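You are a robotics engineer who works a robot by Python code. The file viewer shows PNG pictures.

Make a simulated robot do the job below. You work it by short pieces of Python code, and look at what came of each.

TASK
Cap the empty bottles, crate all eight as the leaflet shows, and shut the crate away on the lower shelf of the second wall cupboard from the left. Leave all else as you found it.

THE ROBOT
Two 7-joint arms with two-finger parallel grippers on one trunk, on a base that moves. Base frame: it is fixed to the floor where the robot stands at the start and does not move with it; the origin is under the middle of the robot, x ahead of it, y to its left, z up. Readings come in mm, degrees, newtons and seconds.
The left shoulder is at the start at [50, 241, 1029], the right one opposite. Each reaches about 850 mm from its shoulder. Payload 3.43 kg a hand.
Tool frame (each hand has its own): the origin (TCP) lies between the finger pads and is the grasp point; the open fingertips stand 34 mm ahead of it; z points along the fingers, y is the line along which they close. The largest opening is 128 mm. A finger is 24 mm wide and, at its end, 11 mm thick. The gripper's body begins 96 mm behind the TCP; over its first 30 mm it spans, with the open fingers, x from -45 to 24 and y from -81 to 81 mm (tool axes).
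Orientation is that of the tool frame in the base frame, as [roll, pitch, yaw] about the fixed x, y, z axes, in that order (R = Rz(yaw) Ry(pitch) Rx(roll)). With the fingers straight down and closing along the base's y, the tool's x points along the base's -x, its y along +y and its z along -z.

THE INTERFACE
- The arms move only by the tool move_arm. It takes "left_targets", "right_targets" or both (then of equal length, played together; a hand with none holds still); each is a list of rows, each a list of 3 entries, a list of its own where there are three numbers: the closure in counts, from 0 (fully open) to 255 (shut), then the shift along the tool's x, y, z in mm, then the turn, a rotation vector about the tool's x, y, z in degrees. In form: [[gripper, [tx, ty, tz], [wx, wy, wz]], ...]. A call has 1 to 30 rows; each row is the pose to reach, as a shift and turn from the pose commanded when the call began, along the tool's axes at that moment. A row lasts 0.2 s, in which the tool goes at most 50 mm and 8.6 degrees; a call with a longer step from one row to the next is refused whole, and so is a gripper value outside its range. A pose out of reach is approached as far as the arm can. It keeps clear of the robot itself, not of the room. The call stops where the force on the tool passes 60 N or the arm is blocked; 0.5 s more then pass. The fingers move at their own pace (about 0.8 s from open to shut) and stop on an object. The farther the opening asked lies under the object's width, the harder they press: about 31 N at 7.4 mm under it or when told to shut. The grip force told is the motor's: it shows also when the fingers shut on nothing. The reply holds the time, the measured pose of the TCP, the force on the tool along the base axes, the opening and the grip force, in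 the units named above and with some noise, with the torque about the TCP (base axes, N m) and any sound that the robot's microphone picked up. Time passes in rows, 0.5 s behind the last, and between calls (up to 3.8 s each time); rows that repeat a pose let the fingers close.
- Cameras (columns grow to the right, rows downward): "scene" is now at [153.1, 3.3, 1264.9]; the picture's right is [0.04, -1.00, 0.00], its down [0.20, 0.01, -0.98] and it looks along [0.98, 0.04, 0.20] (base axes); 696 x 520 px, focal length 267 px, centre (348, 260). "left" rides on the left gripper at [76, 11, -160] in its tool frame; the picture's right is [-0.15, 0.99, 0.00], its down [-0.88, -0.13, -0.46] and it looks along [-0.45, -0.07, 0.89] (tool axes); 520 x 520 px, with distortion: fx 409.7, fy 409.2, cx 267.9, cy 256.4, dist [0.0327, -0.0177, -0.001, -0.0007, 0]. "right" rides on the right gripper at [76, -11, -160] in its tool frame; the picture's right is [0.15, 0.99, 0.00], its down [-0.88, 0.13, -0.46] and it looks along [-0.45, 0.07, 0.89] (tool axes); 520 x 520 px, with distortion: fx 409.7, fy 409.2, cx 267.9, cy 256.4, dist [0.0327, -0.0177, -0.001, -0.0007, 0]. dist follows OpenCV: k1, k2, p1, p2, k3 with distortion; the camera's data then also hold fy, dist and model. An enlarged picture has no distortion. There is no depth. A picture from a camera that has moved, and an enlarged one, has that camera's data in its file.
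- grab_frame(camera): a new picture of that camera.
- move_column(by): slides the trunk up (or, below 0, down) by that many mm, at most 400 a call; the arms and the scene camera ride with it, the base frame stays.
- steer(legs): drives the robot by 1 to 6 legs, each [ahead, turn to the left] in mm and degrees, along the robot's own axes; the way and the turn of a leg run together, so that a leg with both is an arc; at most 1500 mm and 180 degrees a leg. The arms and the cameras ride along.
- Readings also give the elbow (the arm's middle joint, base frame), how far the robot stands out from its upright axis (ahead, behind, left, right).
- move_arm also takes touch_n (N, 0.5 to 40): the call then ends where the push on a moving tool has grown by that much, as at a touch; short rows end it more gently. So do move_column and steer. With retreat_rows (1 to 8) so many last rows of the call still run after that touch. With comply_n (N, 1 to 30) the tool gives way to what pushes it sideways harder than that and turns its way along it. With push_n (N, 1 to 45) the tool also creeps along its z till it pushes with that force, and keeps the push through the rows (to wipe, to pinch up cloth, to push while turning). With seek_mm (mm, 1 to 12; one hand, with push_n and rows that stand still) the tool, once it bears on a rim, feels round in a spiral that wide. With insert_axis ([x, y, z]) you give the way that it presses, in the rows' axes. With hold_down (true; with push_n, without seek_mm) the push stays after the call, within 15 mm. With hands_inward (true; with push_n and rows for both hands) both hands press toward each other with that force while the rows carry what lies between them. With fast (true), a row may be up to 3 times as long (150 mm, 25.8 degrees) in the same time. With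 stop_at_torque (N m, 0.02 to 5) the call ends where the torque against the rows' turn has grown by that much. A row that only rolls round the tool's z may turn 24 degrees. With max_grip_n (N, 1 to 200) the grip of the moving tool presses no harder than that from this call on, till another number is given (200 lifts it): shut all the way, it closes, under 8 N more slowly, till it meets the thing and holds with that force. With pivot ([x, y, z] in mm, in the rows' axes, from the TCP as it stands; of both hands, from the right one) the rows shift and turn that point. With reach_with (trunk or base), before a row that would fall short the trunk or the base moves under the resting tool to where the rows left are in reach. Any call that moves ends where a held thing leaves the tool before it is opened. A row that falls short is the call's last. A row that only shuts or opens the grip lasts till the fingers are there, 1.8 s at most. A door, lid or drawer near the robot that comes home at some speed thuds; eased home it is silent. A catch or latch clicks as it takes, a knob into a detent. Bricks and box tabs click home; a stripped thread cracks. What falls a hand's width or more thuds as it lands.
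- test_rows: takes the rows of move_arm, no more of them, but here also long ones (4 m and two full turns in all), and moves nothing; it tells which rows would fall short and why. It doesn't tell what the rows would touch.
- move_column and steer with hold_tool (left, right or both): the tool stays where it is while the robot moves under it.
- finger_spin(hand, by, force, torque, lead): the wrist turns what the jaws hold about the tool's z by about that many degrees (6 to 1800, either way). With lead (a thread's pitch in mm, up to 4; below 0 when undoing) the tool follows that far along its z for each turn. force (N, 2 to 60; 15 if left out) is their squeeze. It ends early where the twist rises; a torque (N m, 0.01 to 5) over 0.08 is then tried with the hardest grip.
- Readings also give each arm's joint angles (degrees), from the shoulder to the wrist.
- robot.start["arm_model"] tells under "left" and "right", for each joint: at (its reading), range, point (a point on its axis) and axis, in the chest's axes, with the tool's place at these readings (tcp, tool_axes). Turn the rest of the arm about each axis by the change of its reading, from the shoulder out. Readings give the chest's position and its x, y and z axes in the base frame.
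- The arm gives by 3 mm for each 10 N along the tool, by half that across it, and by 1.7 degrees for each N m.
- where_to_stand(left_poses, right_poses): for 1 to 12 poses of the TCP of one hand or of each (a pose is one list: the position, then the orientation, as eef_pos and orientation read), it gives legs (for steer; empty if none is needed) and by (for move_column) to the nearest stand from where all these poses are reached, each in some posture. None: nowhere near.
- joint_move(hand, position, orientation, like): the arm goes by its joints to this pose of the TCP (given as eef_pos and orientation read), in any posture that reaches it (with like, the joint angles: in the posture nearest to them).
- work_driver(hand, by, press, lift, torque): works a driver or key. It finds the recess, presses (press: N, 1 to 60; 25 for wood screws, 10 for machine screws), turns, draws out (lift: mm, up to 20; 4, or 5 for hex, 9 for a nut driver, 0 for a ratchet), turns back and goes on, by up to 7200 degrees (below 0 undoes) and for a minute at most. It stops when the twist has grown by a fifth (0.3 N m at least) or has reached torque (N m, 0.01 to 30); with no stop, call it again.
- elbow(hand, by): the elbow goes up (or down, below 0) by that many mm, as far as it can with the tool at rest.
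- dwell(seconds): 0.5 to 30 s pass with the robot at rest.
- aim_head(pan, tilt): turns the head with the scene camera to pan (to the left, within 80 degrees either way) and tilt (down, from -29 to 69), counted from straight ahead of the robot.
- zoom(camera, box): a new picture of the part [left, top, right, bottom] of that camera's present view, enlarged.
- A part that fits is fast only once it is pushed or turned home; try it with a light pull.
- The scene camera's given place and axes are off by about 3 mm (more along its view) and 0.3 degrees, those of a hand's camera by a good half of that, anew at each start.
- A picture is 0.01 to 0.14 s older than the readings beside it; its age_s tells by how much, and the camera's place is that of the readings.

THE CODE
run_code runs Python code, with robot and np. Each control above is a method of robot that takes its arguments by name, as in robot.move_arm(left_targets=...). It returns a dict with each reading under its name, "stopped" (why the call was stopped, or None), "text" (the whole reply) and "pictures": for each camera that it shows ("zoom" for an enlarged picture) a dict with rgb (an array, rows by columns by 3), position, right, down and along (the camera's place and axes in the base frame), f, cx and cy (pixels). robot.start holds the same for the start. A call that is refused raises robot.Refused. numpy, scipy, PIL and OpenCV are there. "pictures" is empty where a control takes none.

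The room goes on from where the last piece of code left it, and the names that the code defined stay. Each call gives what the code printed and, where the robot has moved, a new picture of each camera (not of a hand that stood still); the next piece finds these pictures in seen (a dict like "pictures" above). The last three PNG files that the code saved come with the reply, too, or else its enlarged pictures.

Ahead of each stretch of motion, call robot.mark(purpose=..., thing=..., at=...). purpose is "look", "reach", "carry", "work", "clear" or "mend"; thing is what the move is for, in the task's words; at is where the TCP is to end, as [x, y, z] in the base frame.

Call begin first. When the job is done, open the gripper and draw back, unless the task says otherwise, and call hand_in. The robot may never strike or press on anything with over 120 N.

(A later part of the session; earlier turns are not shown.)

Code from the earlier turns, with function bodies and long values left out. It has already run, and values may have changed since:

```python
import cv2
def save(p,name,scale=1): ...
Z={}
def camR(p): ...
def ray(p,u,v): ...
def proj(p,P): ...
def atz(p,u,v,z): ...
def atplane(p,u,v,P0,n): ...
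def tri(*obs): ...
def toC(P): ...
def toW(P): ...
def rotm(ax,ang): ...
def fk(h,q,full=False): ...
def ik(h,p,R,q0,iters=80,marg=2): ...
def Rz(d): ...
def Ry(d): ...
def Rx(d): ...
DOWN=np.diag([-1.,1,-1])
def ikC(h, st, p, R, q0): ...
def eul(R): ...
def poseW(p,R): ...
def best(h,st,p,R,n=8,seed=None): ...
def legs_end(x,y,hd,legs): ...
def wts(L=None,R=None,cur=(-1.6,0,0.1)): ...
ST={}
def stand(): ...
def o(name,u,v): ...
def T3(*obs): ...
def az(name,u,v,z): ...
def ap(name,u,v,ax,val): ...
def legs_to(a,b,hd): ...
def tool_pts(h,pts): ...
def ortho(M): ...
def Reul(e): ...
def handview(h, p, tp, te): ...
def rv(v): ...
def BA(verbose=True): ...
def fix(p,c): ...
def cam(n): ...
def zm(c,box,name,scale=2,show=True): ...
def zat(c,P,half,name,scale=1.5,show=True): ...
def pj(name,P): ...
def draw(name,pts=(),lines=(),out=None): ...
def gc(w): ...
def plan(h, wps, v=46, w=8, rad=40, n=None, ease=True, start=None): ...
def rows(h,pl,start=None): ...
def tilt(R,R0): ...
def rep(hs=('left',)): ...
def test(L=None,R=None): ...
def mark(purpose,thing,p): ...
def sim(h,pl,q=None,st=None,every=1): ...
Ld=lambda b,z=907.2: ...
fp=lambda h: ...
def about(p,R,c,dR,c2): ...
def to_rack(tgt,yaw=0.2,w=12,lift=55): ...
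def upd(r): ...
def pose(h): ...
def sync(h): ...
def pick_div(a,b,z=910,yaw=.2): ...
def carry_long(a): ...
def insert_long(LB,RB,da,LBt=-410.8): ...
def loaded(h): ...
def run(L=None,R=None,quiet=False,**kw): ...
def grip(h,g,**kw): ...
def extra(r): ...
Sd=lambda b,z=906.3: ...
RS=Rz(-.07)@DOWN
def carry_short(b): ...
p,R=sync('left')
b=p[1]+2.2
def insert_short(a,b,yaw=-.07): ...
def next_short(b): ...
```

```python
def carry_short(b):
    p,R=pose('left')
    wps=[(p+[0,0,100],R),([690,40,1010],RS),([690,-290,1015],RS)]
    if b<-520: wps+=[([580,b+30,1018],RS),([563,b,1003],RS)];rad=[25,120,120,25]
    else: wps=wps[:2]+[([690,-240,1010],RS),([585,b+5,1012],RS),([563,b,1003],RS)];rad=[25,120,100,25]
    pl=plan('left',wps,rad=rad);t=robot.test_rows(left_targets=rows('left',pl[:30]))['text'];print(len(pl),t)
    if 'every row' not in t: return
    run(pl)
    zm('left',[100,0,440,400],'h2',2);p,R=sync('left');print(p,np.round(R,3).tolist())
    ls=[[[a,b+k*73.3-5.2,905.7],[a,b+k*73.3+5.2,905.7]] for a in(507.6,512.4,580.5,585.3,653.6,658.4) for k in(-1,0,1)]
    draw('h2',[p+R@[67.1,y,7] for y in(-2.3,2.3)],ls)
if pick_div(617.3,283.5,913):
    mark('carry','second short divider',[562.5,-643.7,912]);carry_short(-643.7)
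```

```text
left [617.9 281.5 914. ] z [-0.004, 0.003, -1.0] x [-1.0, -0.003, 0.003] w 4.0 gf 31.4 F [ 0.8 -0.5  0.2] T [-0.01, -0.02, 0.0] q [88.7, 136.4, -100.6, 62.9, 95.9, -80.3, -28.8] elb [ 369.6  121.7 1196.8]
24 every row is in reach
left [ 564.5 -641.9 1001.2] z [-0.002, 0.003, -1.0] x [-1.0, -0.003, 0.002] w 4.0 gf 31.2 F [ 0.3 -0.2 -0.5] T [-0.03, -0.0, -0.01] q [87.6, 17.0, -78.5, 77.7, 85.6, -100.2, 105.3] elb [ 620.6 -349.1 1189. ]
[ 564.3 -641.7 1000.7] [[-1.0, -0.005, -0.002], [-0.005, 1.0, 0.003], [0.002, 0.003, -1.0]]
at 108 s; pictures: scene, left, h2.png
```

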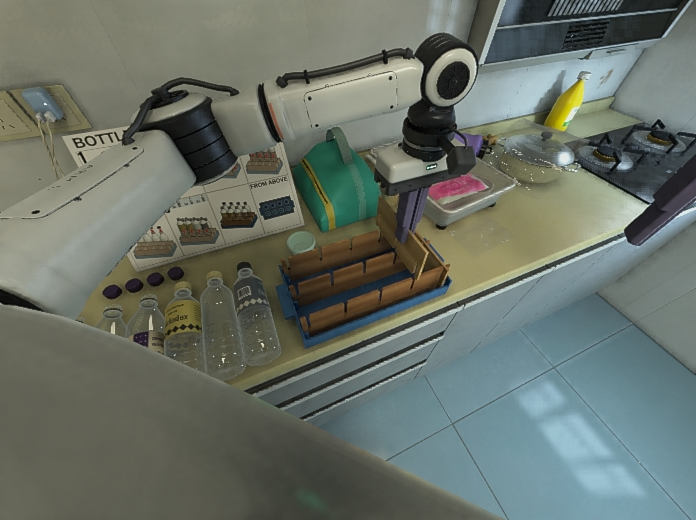

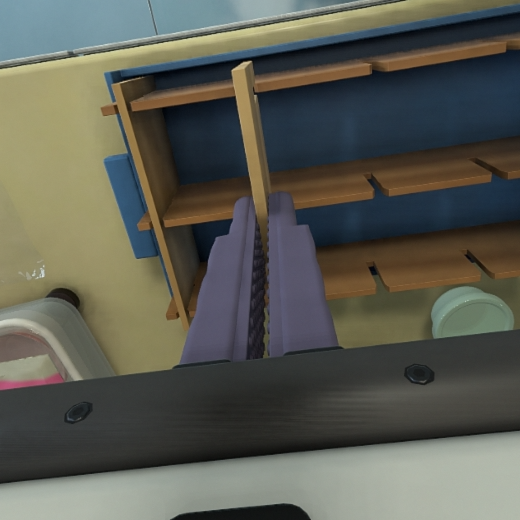

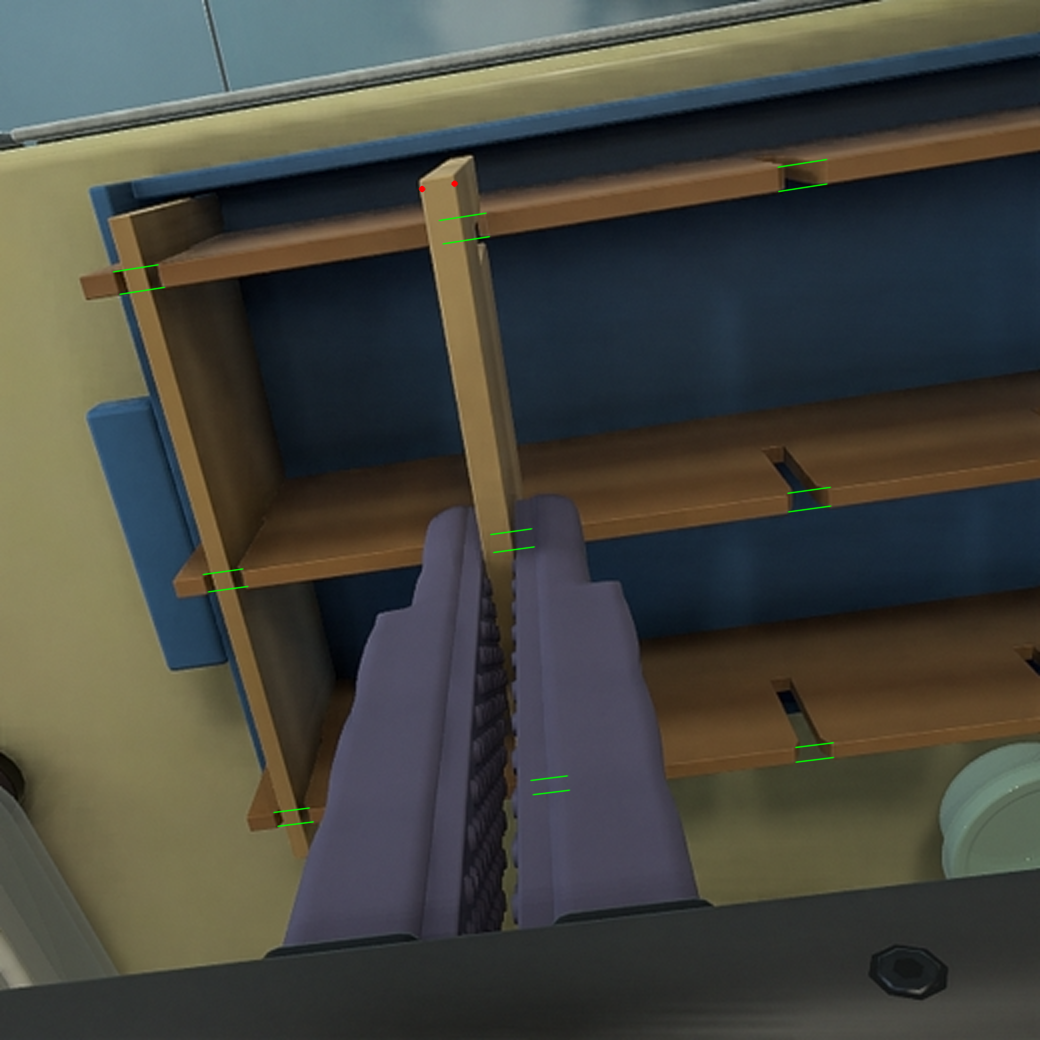

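```python
def insert_short(a,b,yaw=-.07):
    p,R=sync('left');Rg=Rz(yaw)@DOWN
    pl=plan('left',[([a,b,p[2]-5],Rg),([a,b,909.5],Rg)],v=6,rad=1,ease=False)
    r=run(pl,touch_n=8)
    zat('scene',[583,b,890],50,'sS',1.5)
    return pose('left')[0][2]<915 and np.linalg.norm(ST['left_torque'])<.15
if insert_short(564.0,-643.7): next_short(307.6)
```

```text
left [ 564.  -643.8  912.1] z [0.003, -0.002, -1.0] x [-1.0, 0.003, -0.003] w 4.0 gf 31.4 F [1.  0.7 3.9] T [0.05, 0.12, 0.07] q [79.7, 17.0, -83.2, 77.2, 79.5, -91.4, 104.2] elb [ 620.3 -350.8 1143.5]
26 every row is in reach
left [620.6 305.7 957.9] z [0.003, -0.005, -1.0] x [-1.0, 0.005, -0.003] w 12.4 gf 0.1 F [ 0.6 -0.1  0.2] T [-0.03, 0.05, -0.01] q [85.5, 133.7, -93.1, 54.3, 96.5, -86.6, -35.0] elb [ 384.9  118.6 1206. ]
[620.8 305.7 957.1]
at 118 s; pictures: scene, left, sS.png, h1.png
```

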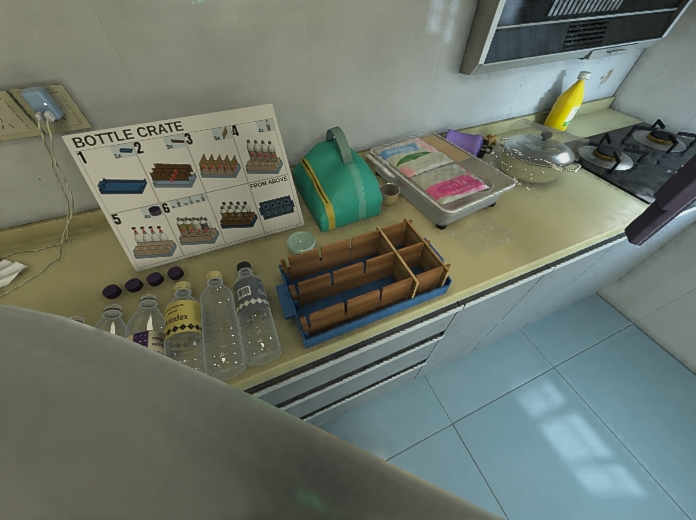

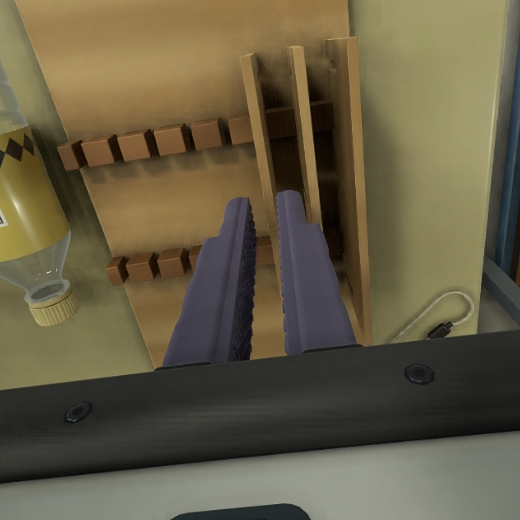

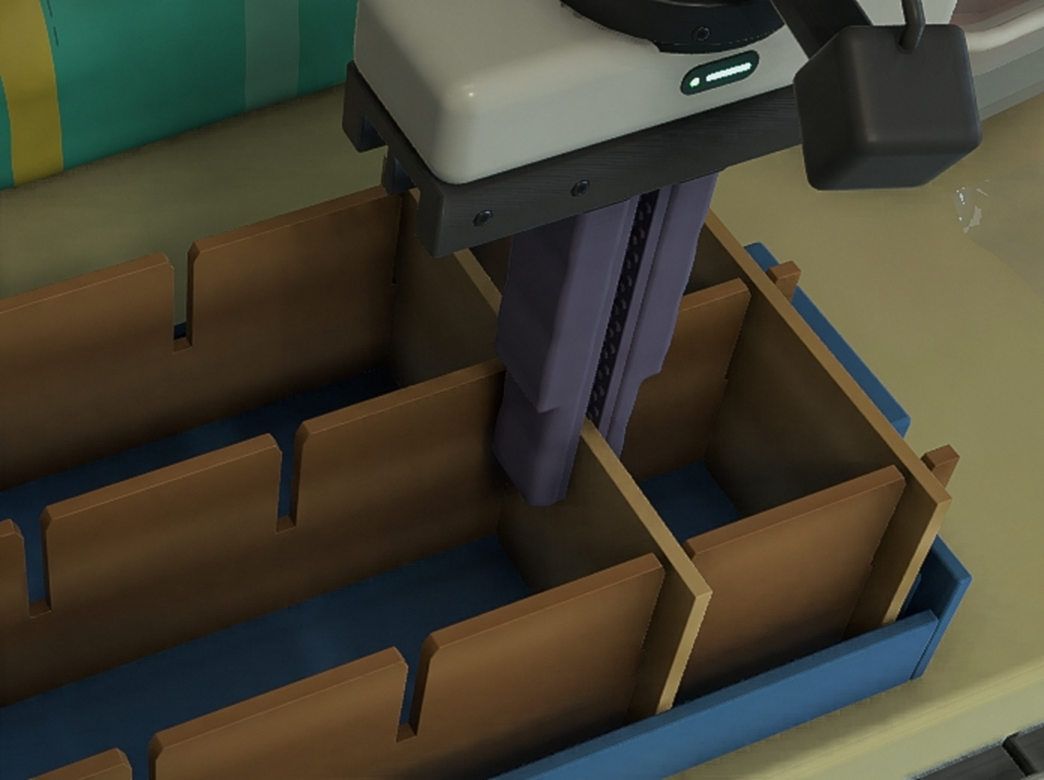

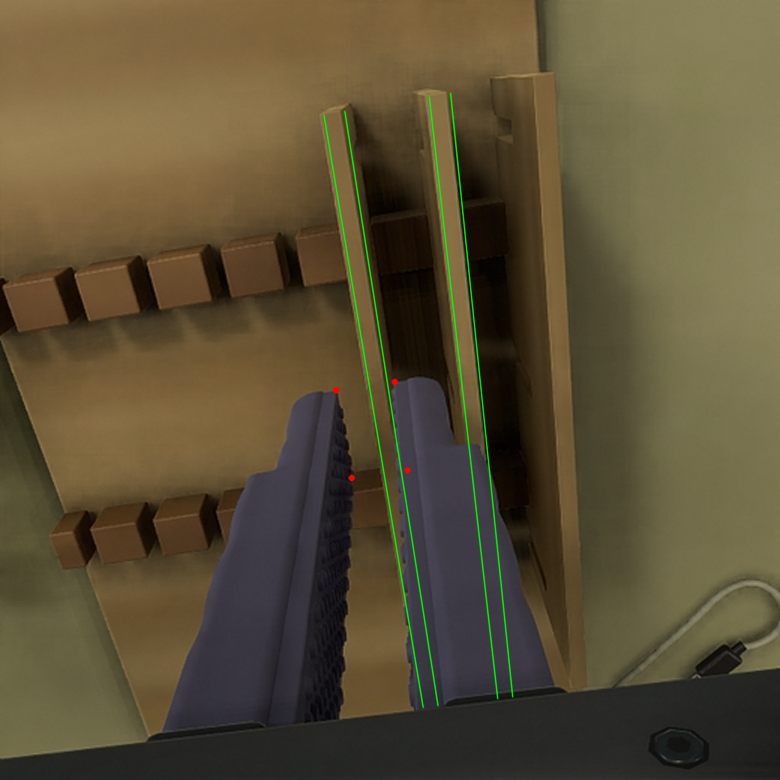

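```python
if pick_div(617.3,307.5,913):
    mark('carry','third short divider',[563,-570.4,912]);carry_short(-570.4)
```

```text
left [618.  309.1 911.2] z [-0.005, -0.002, -1.0] x [-1.0, -0.003, 0.005] w 3.8 gf 30.6 F [ 0.2 -1.6 -0.5] T [-0.11, 0.05, 0.02] q [91.2, 133.0, -99.8, 52.7, 94.7, -82.7, -35.3] elb [ 387.1  120.  1184.2]
23 every row is in reach
left [ 563.5 -570.1 1005.4] z [0.002, -0.003, -1.0] x [-1.0, -0.005, -0.002] w 3.8 gf 30.7 F [-0.3 -0.6 -0.2] T [0.01, 0.02, -0.04] q [87.1, 29.9, -78.3, 96.6, 88.6, -100.4, 111.5] elb [ 654.  -287.6 1186.1]
[ 563.9 -570.3 1004.3] [[-1.0, -0.006, 0.002], [-0.006, 1.0, -0.003], [-0.002, -0.003, -1.0]]
at 126 s; pictures: scene, left, h2.png
```

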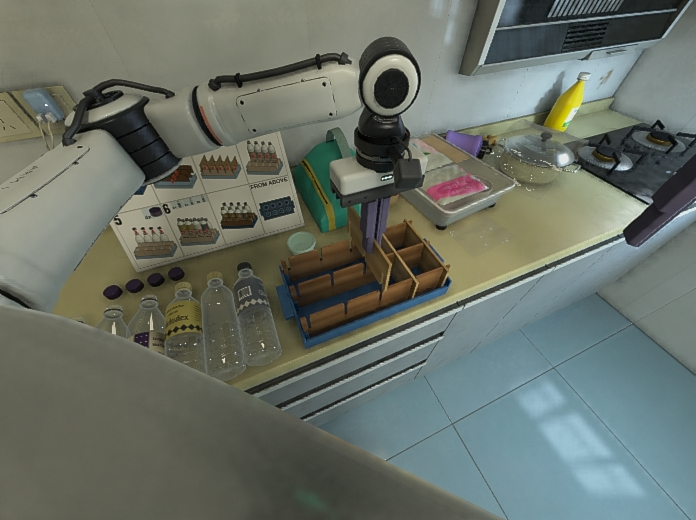

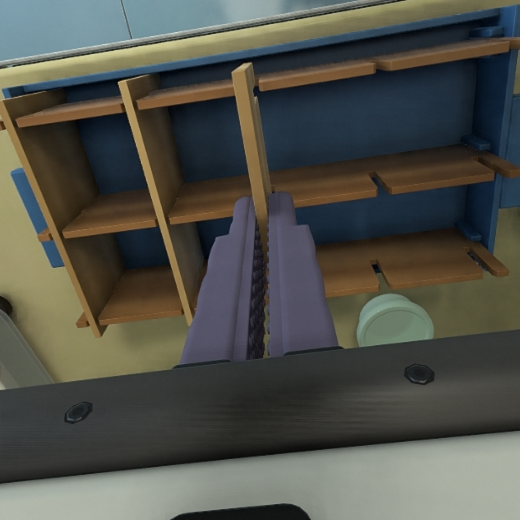

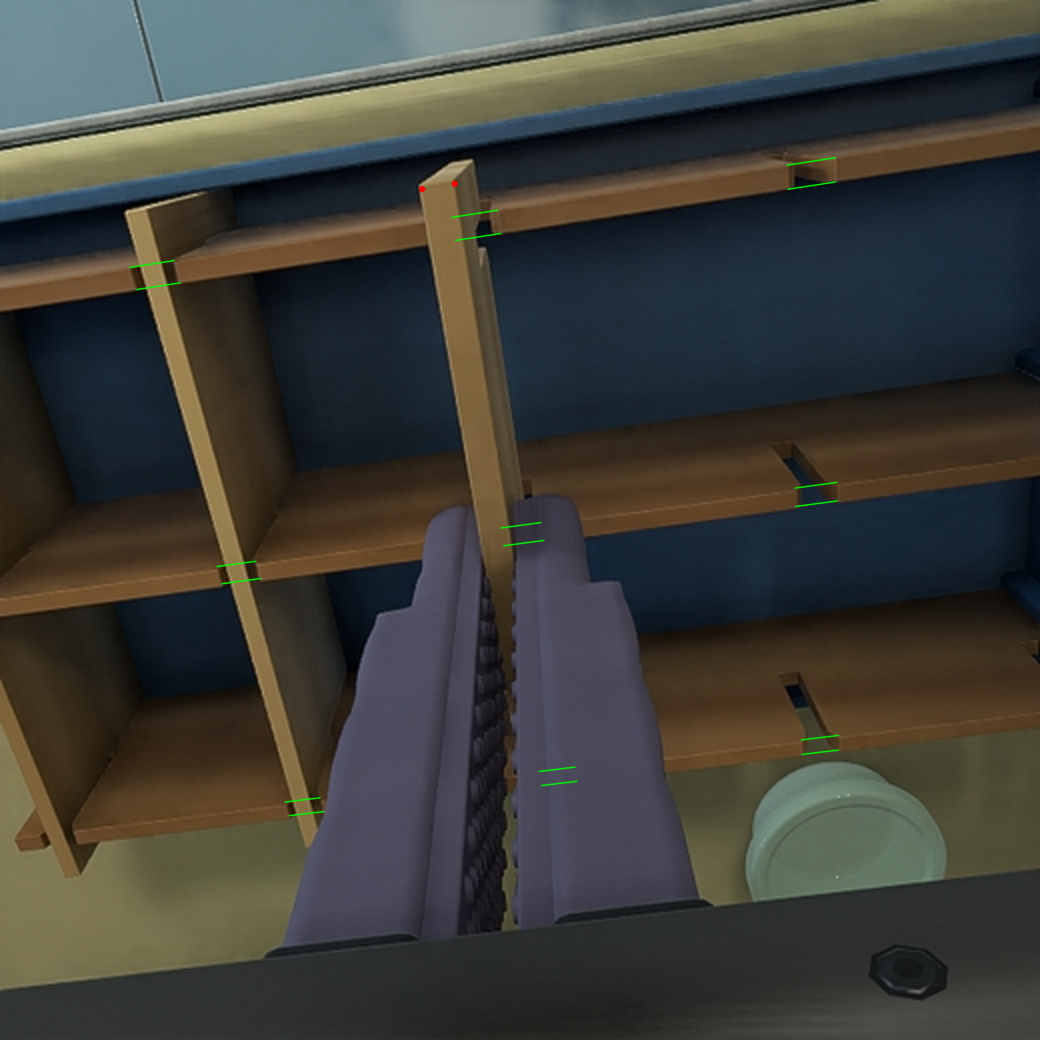

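```python
def insert_short(a,b,yaw=-.07,zend=909,R_=None):
    p,R=sync('left');Rg=Rz(yaw)@DOWN if R_ is None else R_
    pl=plan('left',[([a,b,p[2]-5],Rg),([a,b,zend],Rg)],v=6,rad=1,ease=False)
    r=run(pl,touch_n=8)
    zat('scene',[583,b,890],50,'sS',1.5)
    return pose('left')[0][2]<zend+5.5 and np.linalg.norm(ST['left_torque'])<.17
if insert_short(563.8,-570.3,zend=908): next_short(331.4)
```

```text
left [ 565.3 -569.8  909.3] z [-0.002, 0.002, -1.0] x [-1.0, 0.007, 0.002] w 3.8 gf 31.0 F [1.7 0.3 5.9] T [0.04, 0.3, -0.08] q [78.5, 30.6, -83.9, 96.2, 80.4, -91.3, 109.6] elb [ 647.  -283.3 1141.5]
at 130 s; pictures: scene, left, sS.png
```

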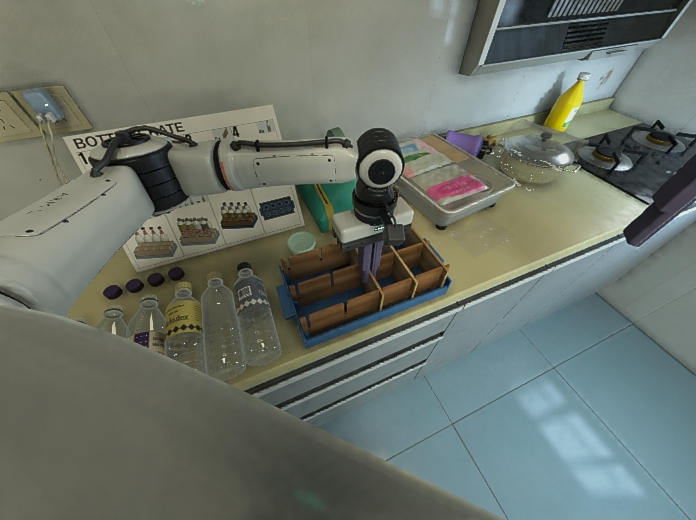

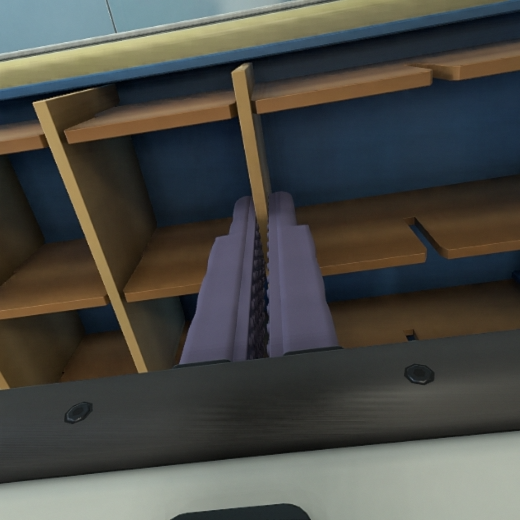

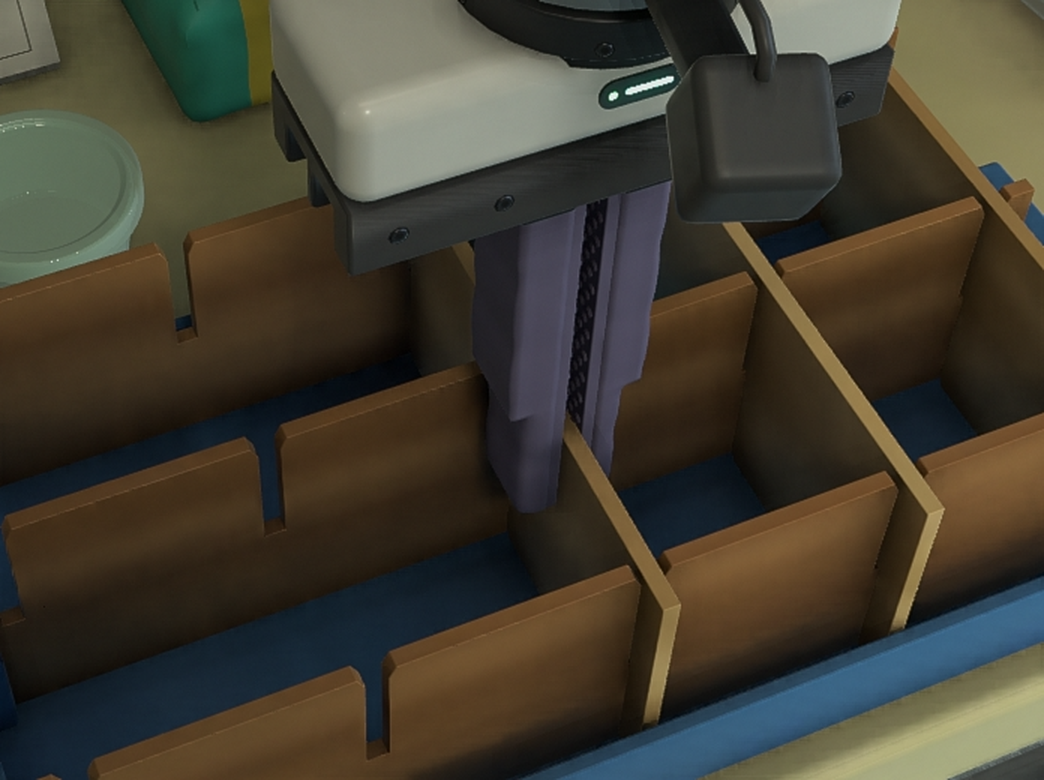

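```python
next_short(331.4)
```

```text
25 every row is in reach
left [621.7 334.9 962.1] z [0.002, 0.002, -1.0] x [-1.0, -0.002, -0.002] w 12.0 gf 0.1 F [-0.3 -0.7 -0.4] T [0.0, 0.0, -0.01] q [87.0, 128.4, -91.8, 41.3, 94.3, -88.6, -42.2] elb [ 413.7  114.4 1204.2]
[621.8 334.6 961.9]
at 136 s; pictures: scene, left, h1.png
```

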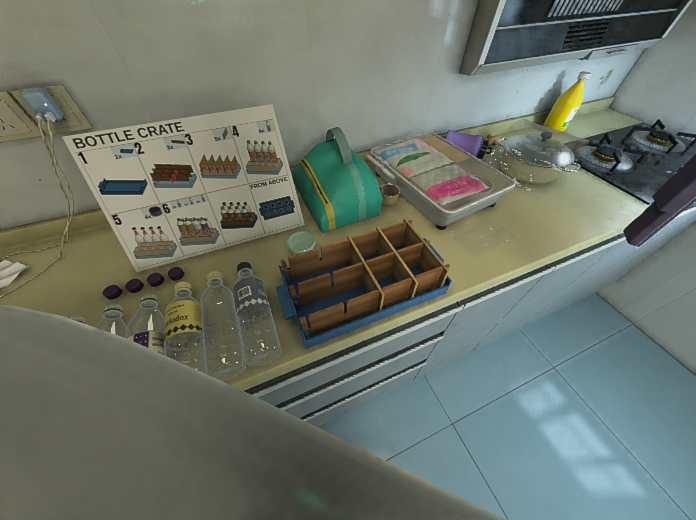

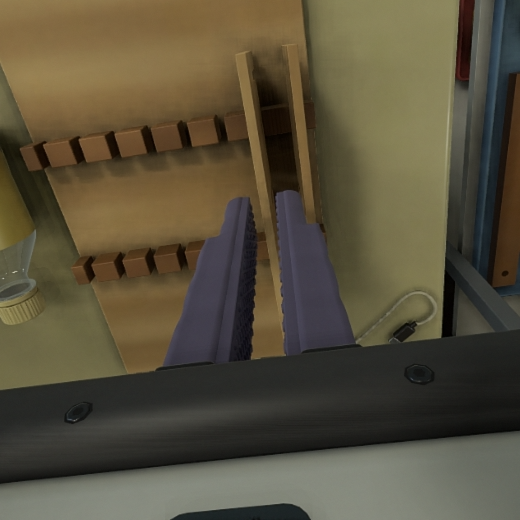

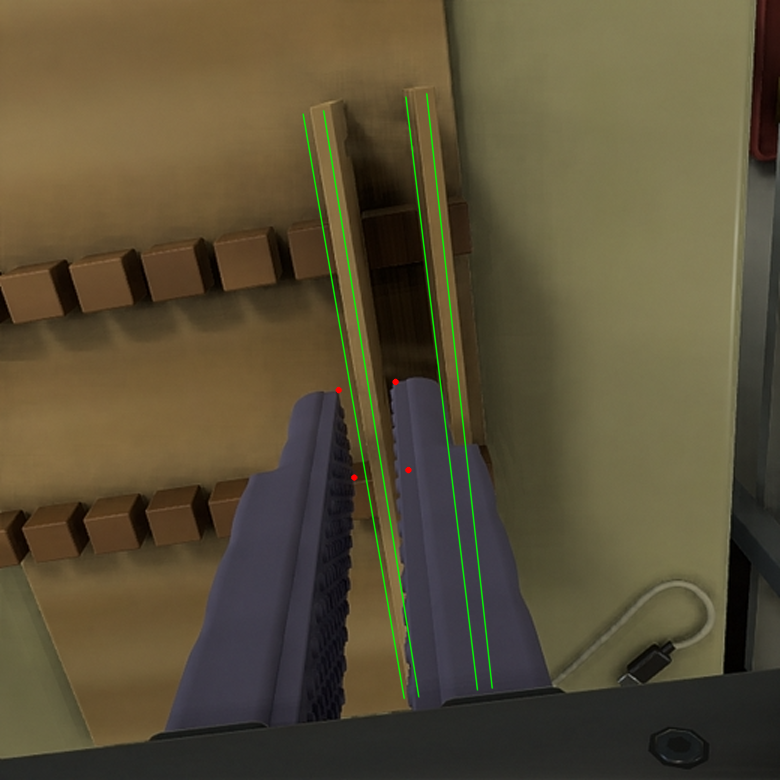

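```python
print(az('h1',321,108,906.3),az('h1',423,92,906.3))
if pick_div(616.5,333.0,913):
    mark('carry','fourth short divider',[563,-497,912]);carry_short(-497.0)
```

```text
[549.6 333.3 906.3] [549.8 357.  906.3]
left [618.9 331.1 913.8] z [0.002, 0.005, -1.0] x [-1.0, -0.002, -0.002] w 3.6 gf 31.3 F [0.2 2.1 0.4] T [0.1, 0.01, 0.02] q [94.0, 129.8, -98.8, 43.6, 92.1, -84.0, -41.0] elb [ 408.4  117.4 1177. ]
22 every row is in reach
left [ 562.  -495.7 1002.8] z [0.003, -0.0, -1.0] x [-1.0, -0.0, -0.003] w 3.6 gf 31.0 F [-0.5 -0.  -0.6] T [-0.02, 0.02, 0.0] q [82.0, 42.1, -73.1, 112.9, 88.8, -103.0, 114.8] elb [ 665.4 -224.4 1171.3]
[ 561.6 -495.8 1002.3] [[-1.0, -0.001, 0.003], [-0.001, 1.0, 0.002], [-0.003, 0.002, -1.0]]
at 145 s; pictures: scene, left, h2.png
```

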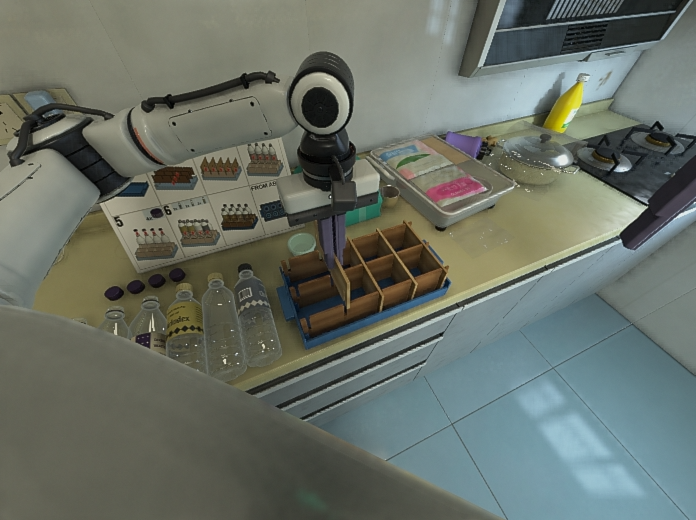

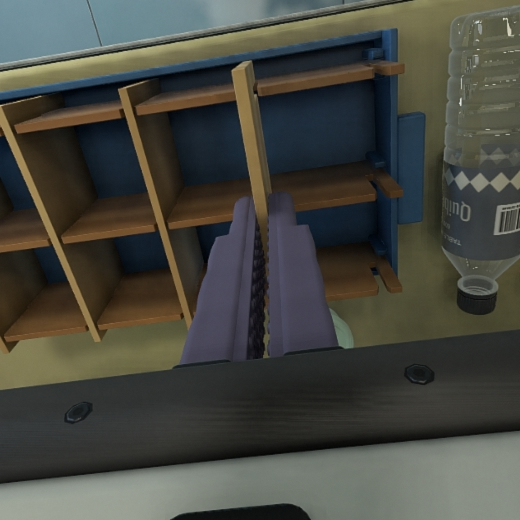

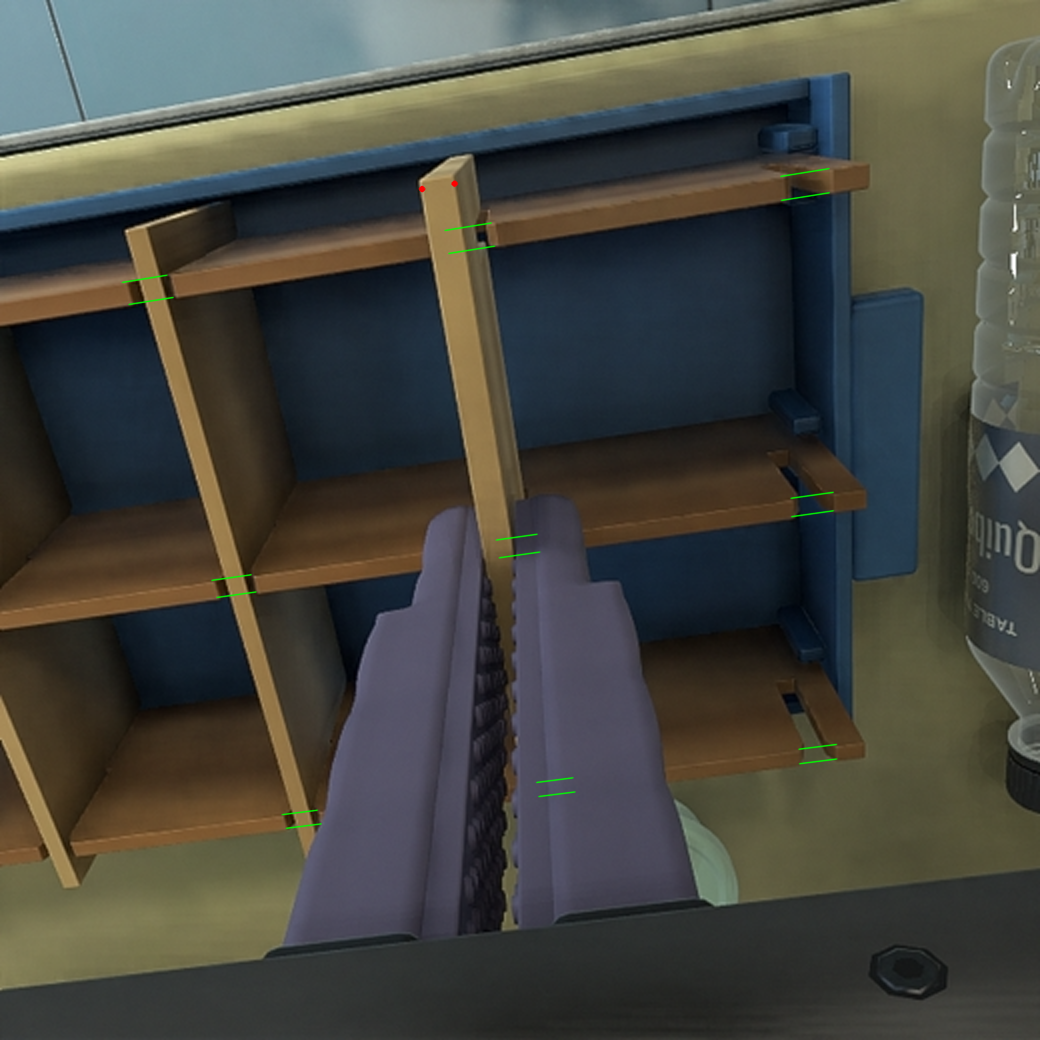

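```python
ok=insert_short(564.0,-496.7,zend=910.5);print(ok)
p,R=pose('left')
for a0,t in ((605,0),(612,8)):
    Rg=Ry(-t)@DOWN
    pl=plan('left',[(p+[0,0,55],R,gc(14)),([700,-290,985],DOWN),([700,30,980],DOWN),([a0,356.5,960],Rg),([a0,356.5,913],),([a0,356.5,1010],),([690,40,1010],),([690,-240,1010],),([a0-30,-420,1012],),([a0-54.3,-423.5,1003],),([a0-54.3,-423.5,910],)],rad=[20,120,120,0,0,25,120,100,25,0])
    print(np.round(Rg[:,2],2).tolist());test(pl)
```

```text
left [ 565.3 -496.5  912.6] z [-0.0, -0.0, -1.0] x [-1.0, 0.002, 0.0] w 3.6 gf 31.0 F [1.4 1.7 3.6] T [0.07, 0.16, 0.07] q [72.1, 42.8, -78.4, 111.7, 77.6, -94.1, 112.0] elb [ 660.4 -211.8 1130. ]
False
[0.0, 0.0, -1.0]
every row is in reach
[0.14, 0.0, -0.99]
every row is in reach
at 149 s; pictures: scene, left, sS.png
```

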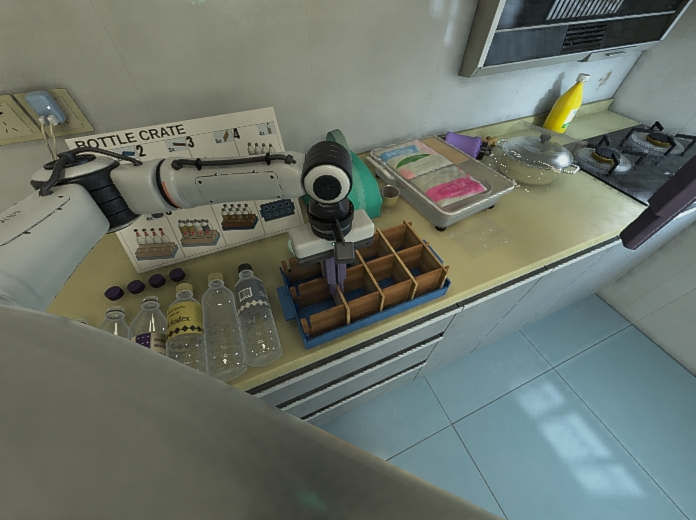

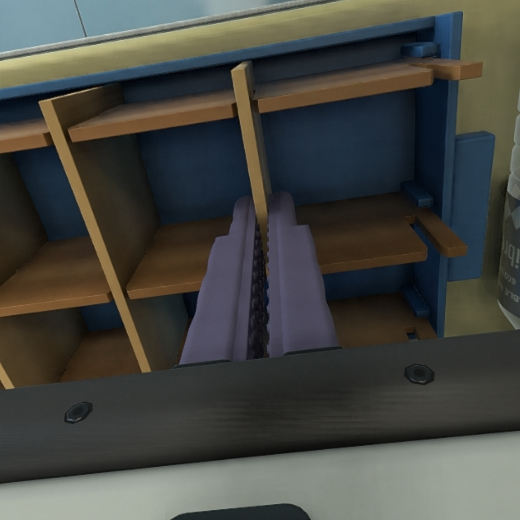

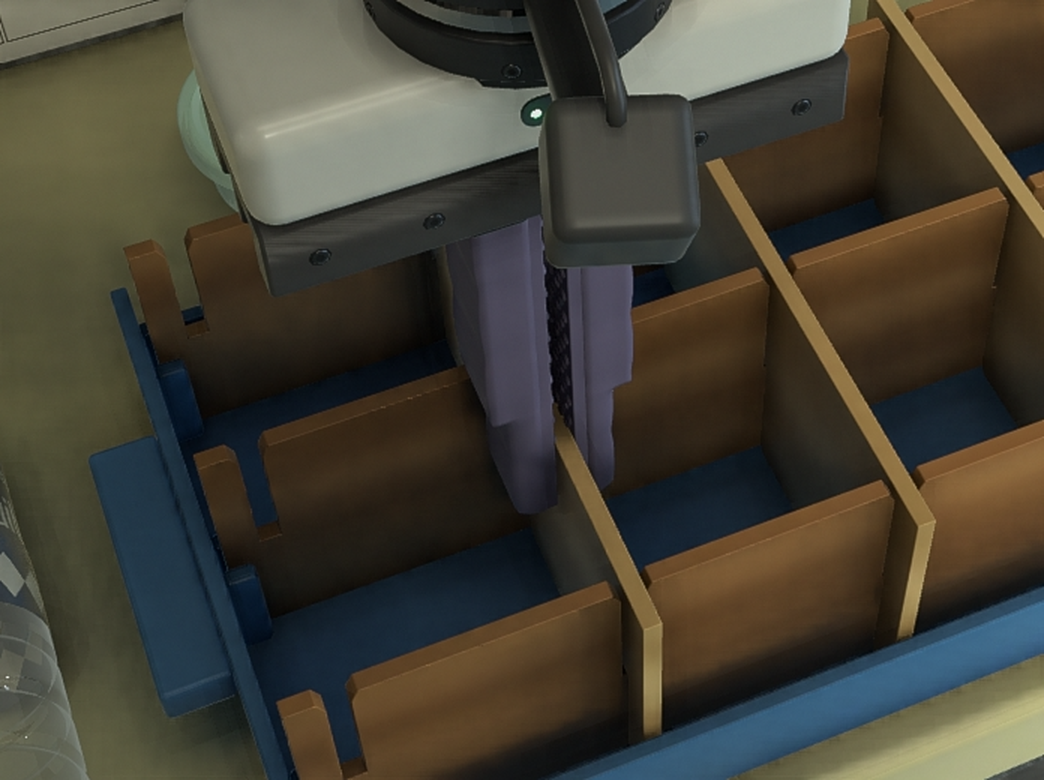

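```python
p,R=pose('left');RG5=Rz(.2)@Ry(-8)@DOWN
mark('reach','last short divider',[610,356.5,913])
pl=[(p,R,gc(14))]*2+plan('left',[(p+[0,0,55],R,gc(14)),([700,-290,985],DOWN),([690,40,980],Ry(-4)@DOWN),([610,356,962],RG5)],rad=[20,120,120])
pl=[(x,y,gc(14) if i<5 else gc(16)) for i,(x,y,c) in enumerate(pl)]
run(pl)
print(sync('left')[0]);zm('left',[130,0,420,390],'h1',1.5);draw('h1',fp('left'),Sd(356.3))
```

```text
left [611.7 354.3 961.4] z [0.136, -0.003, -0.991] x [-0.991, -0.002, -0.136] w 16.0 gf 0.0 F [ 0.7 -0.1 -0.7] T [-0.01, 0.03, 0.02] q [88.0, 132.1, -93.9, 39.4, 101.0, -82.6, -48.2] elb [ 391.8  118.3 1201.6]
[611.9 354.2 960.3]
at 155 s; pictures: scene, left, h1.png
```

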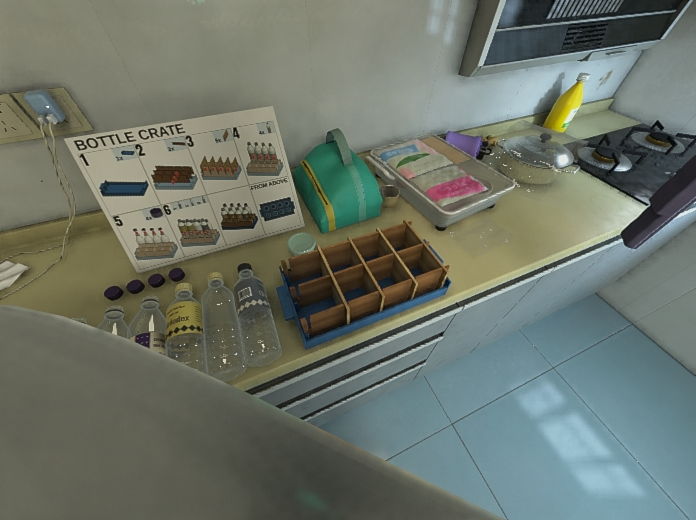

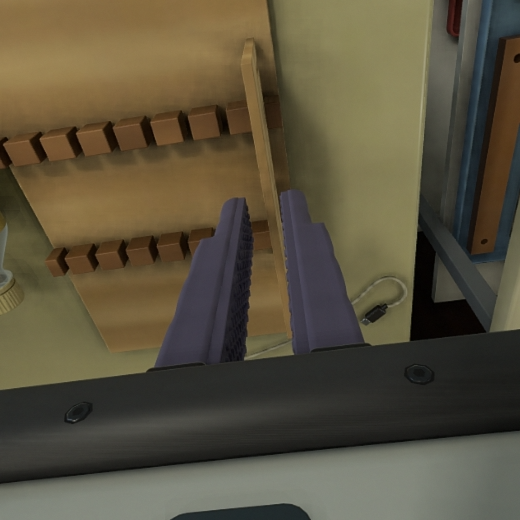

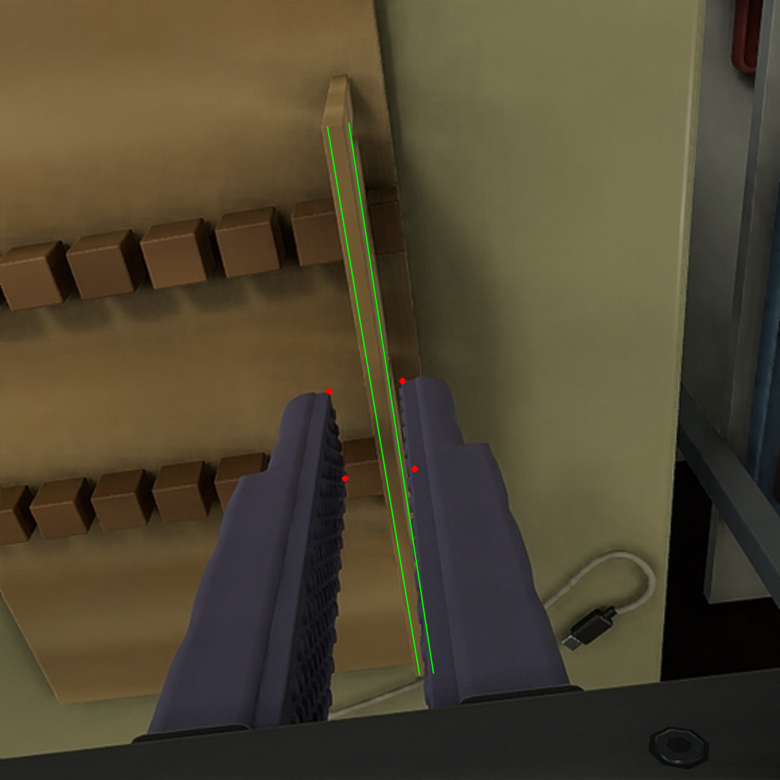

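```python
p,R=pose('left')
r=run(plan('left',[([610,355.2,p[2]-12],RG5),([610,355.2,914],RG5)],v=20,rad=5,ease=False),touch_n=8,quiet=True)
if not r['stopped']:
    grip('left',255)
    p,R=pose('left');R5=Rz(-.07)@Ry(-8)@DOWN;G5=p.copy()
    mark('carry','last short divider',[556,-423.4,913])
    pl=plan('left',[(p+[0,0,100],R),([690,40,1010],R5),([690,-240,1010],),([585,-420,1014],),([556,-423.4,1004],)],rad=[25,120,100,25])
    test(pl);run(pl)
    p,R=sync('left');print(p);zm('left',[100,0,440,400],'h2',2);b=-423.4
    ls=[[[a,b+k*73.3-5.2,905.7],[a,b+k*73.3+5.2,905.7]] for a in(507.6,512.4,580.5,585.3,653.6,658.4) for k in(-1,0)]
    draw('h2',[p+R@R5.T@np.array([550.2-G5[0],y,906.3-G5[2]]) for y in(-2.3,2.3)],ls)
```

```text
left [610.1 355.3 913.5] z [0.136, -0.001, -0.991] x [-0.991, -0.003, -0.136] w 4.0 gf 31.2 F [-0.3  0.2 -0.4] T [-0.01, 0.0, -0.01] q [95.0, 131.8, -99.4, 38.0, 98.5, -78.8, -49.5] elb [ 393.4  117.1 1180.5]
every row is in reach
left [ 554.4 -422.3 1001. ] z [0.139, 0.003, -0.99] x [-0.99, 0.005, -0.139] w 4.0 gf 30.9 F [-0.3 -0.4 -1.1] T [0.02, 0.02, 0.01] q [82.1, 52.8, -75.0, 131.3, 85.3, -104.2, 121.5] elb [ 666.2 -168.2 1183.6]
[ 554.8 -422.4 1000.2]
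at 163 s; pictures: scene, left, h2.png
```

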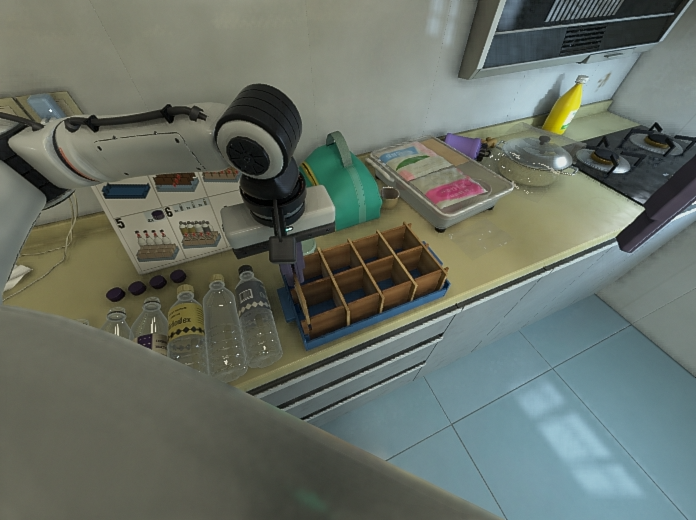

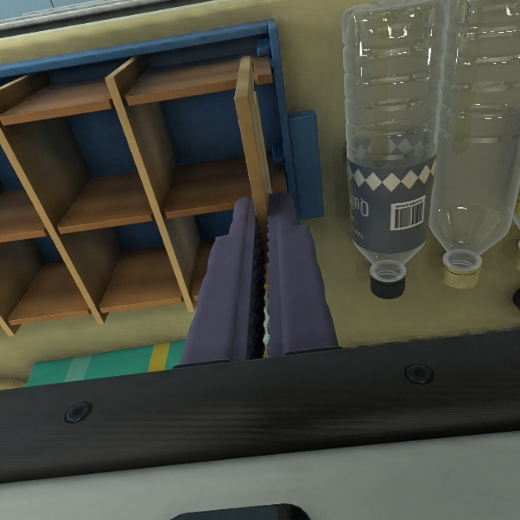

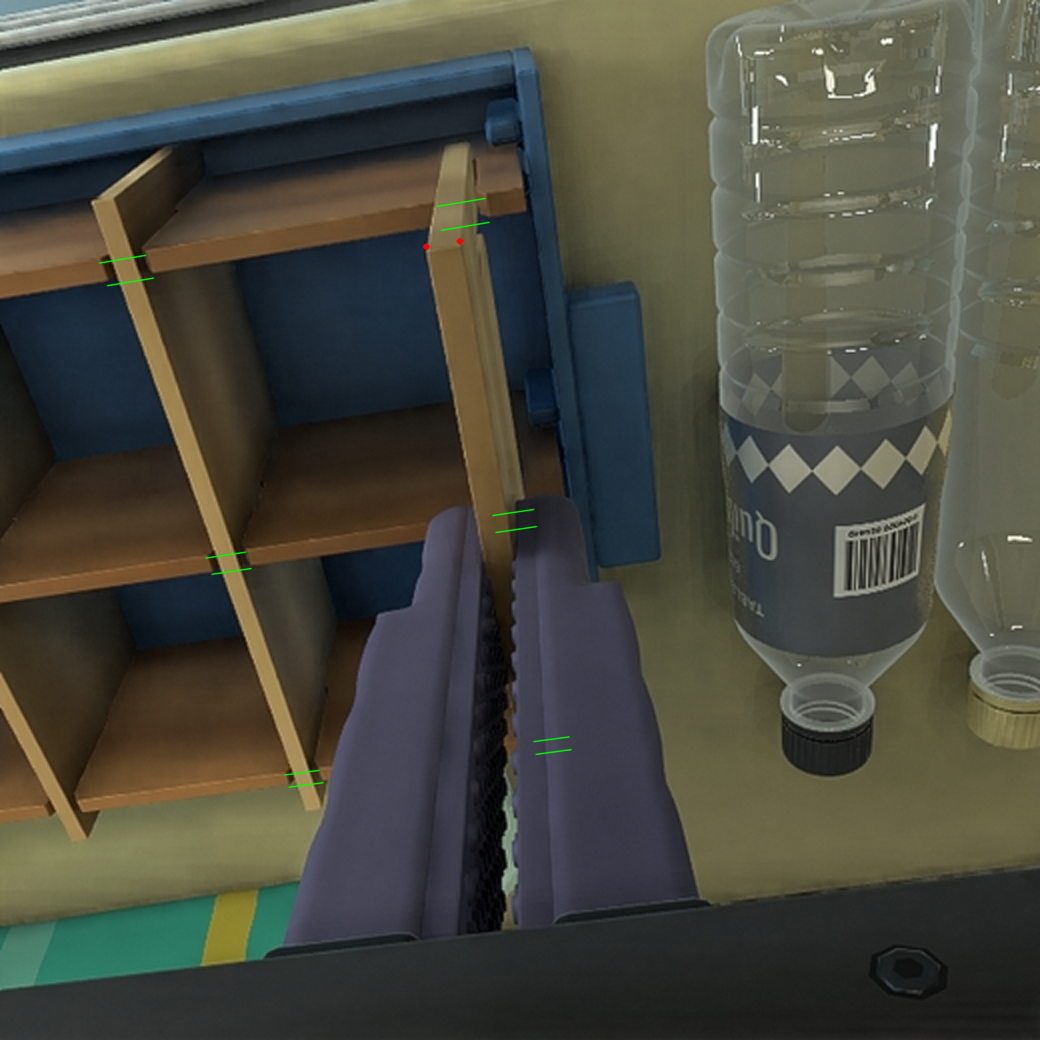

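```python
zm('left',[330,130,520,330],'nb1',2,show=False)
print(insert_short(554.8,-423.5,zend=910.5,R_=R5))
```

```text
left [ 555.1 -423.1  912.8] z [0.139, 0.001, -0.99] x [-0.99, 0.003, -0.139] w 4.0 gf 31.3 F [1.1 0.5 2.9] T [0.02, 0.1, -0.02] q [71.1, 53.4, -82.2, 130.3, 69.8, -95.6, 120.5] elb [ 660.4 -155.8 1141.5]
True
at 167 s; pictures: scene, left, sS.png
```

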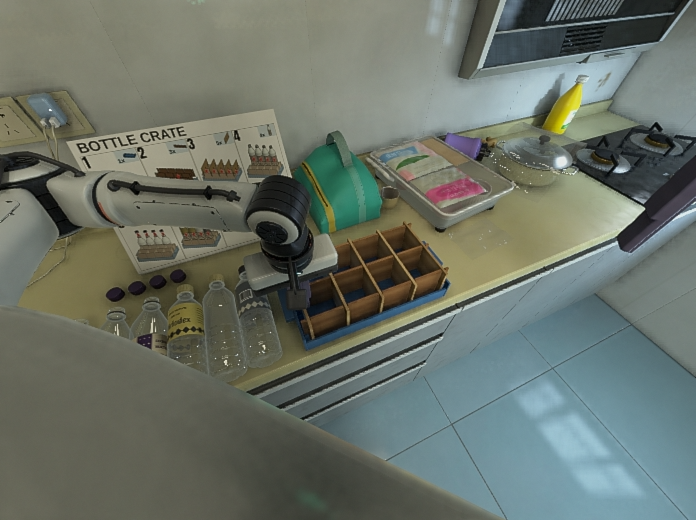

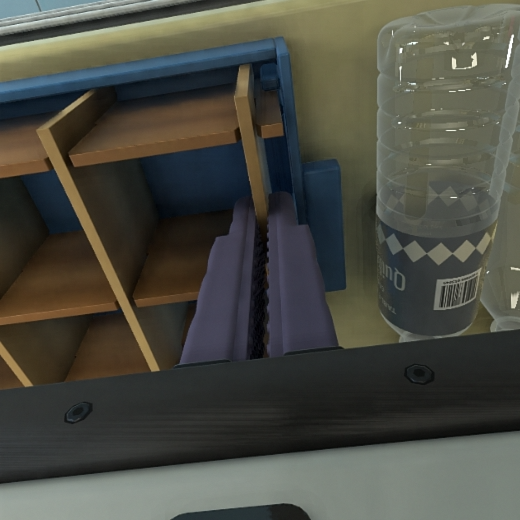

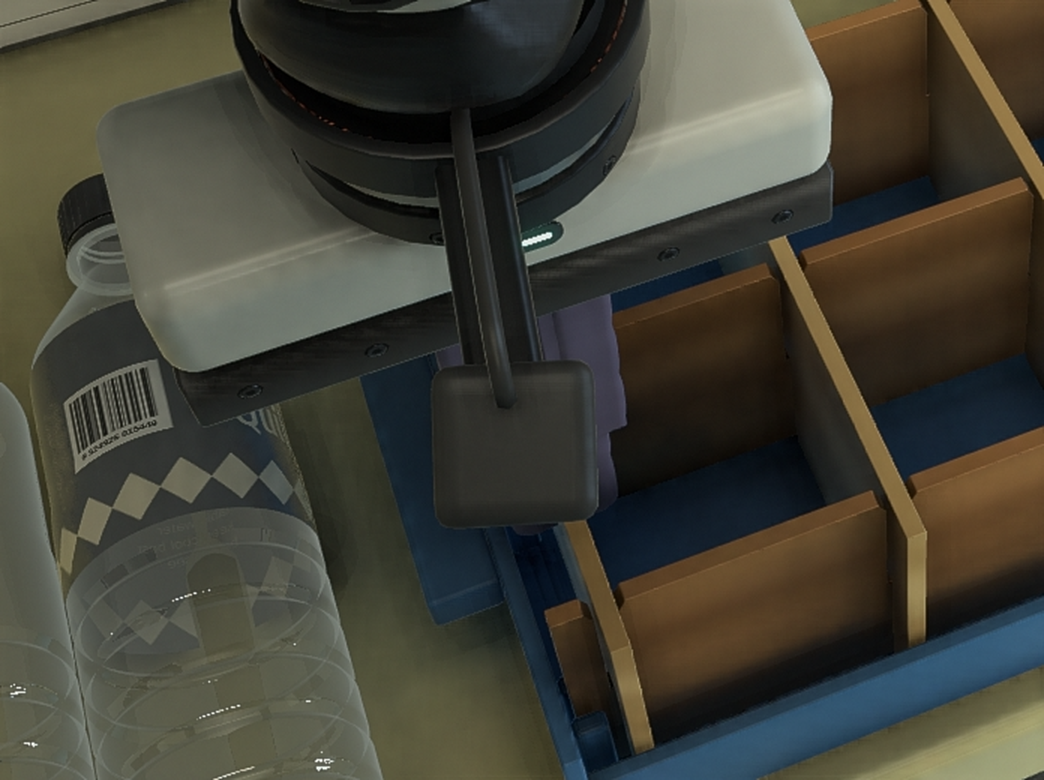

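```python
zm('scene',[95,262,275,345],'nb2',2)
p=Z['l4b'];im=p['rgb'][180:400,210:500];save(cv2.resize(im,None,fx=4,fy=4,interpolation=cv2.INTER_CUBIC),'c1.png')
save(Z['nb1'],'nb1.png',2)
for n,q in dict(A=(700,433),B=(510,524),C=(324,606),D=(143,677),Y=(900,328)).items(): print(n,az('l4b',*q,854.5))
```

```text
A [688.5  63.8 854.5]
B [692.2  -0.6 854.5]
C [693.6 -65.9 854.5]
D [ 692.  -130.9  854.5]
Y [681.9 128.9 854.5]
at 167 s; pictures: nb2.png, c1.png, nb1.png
```

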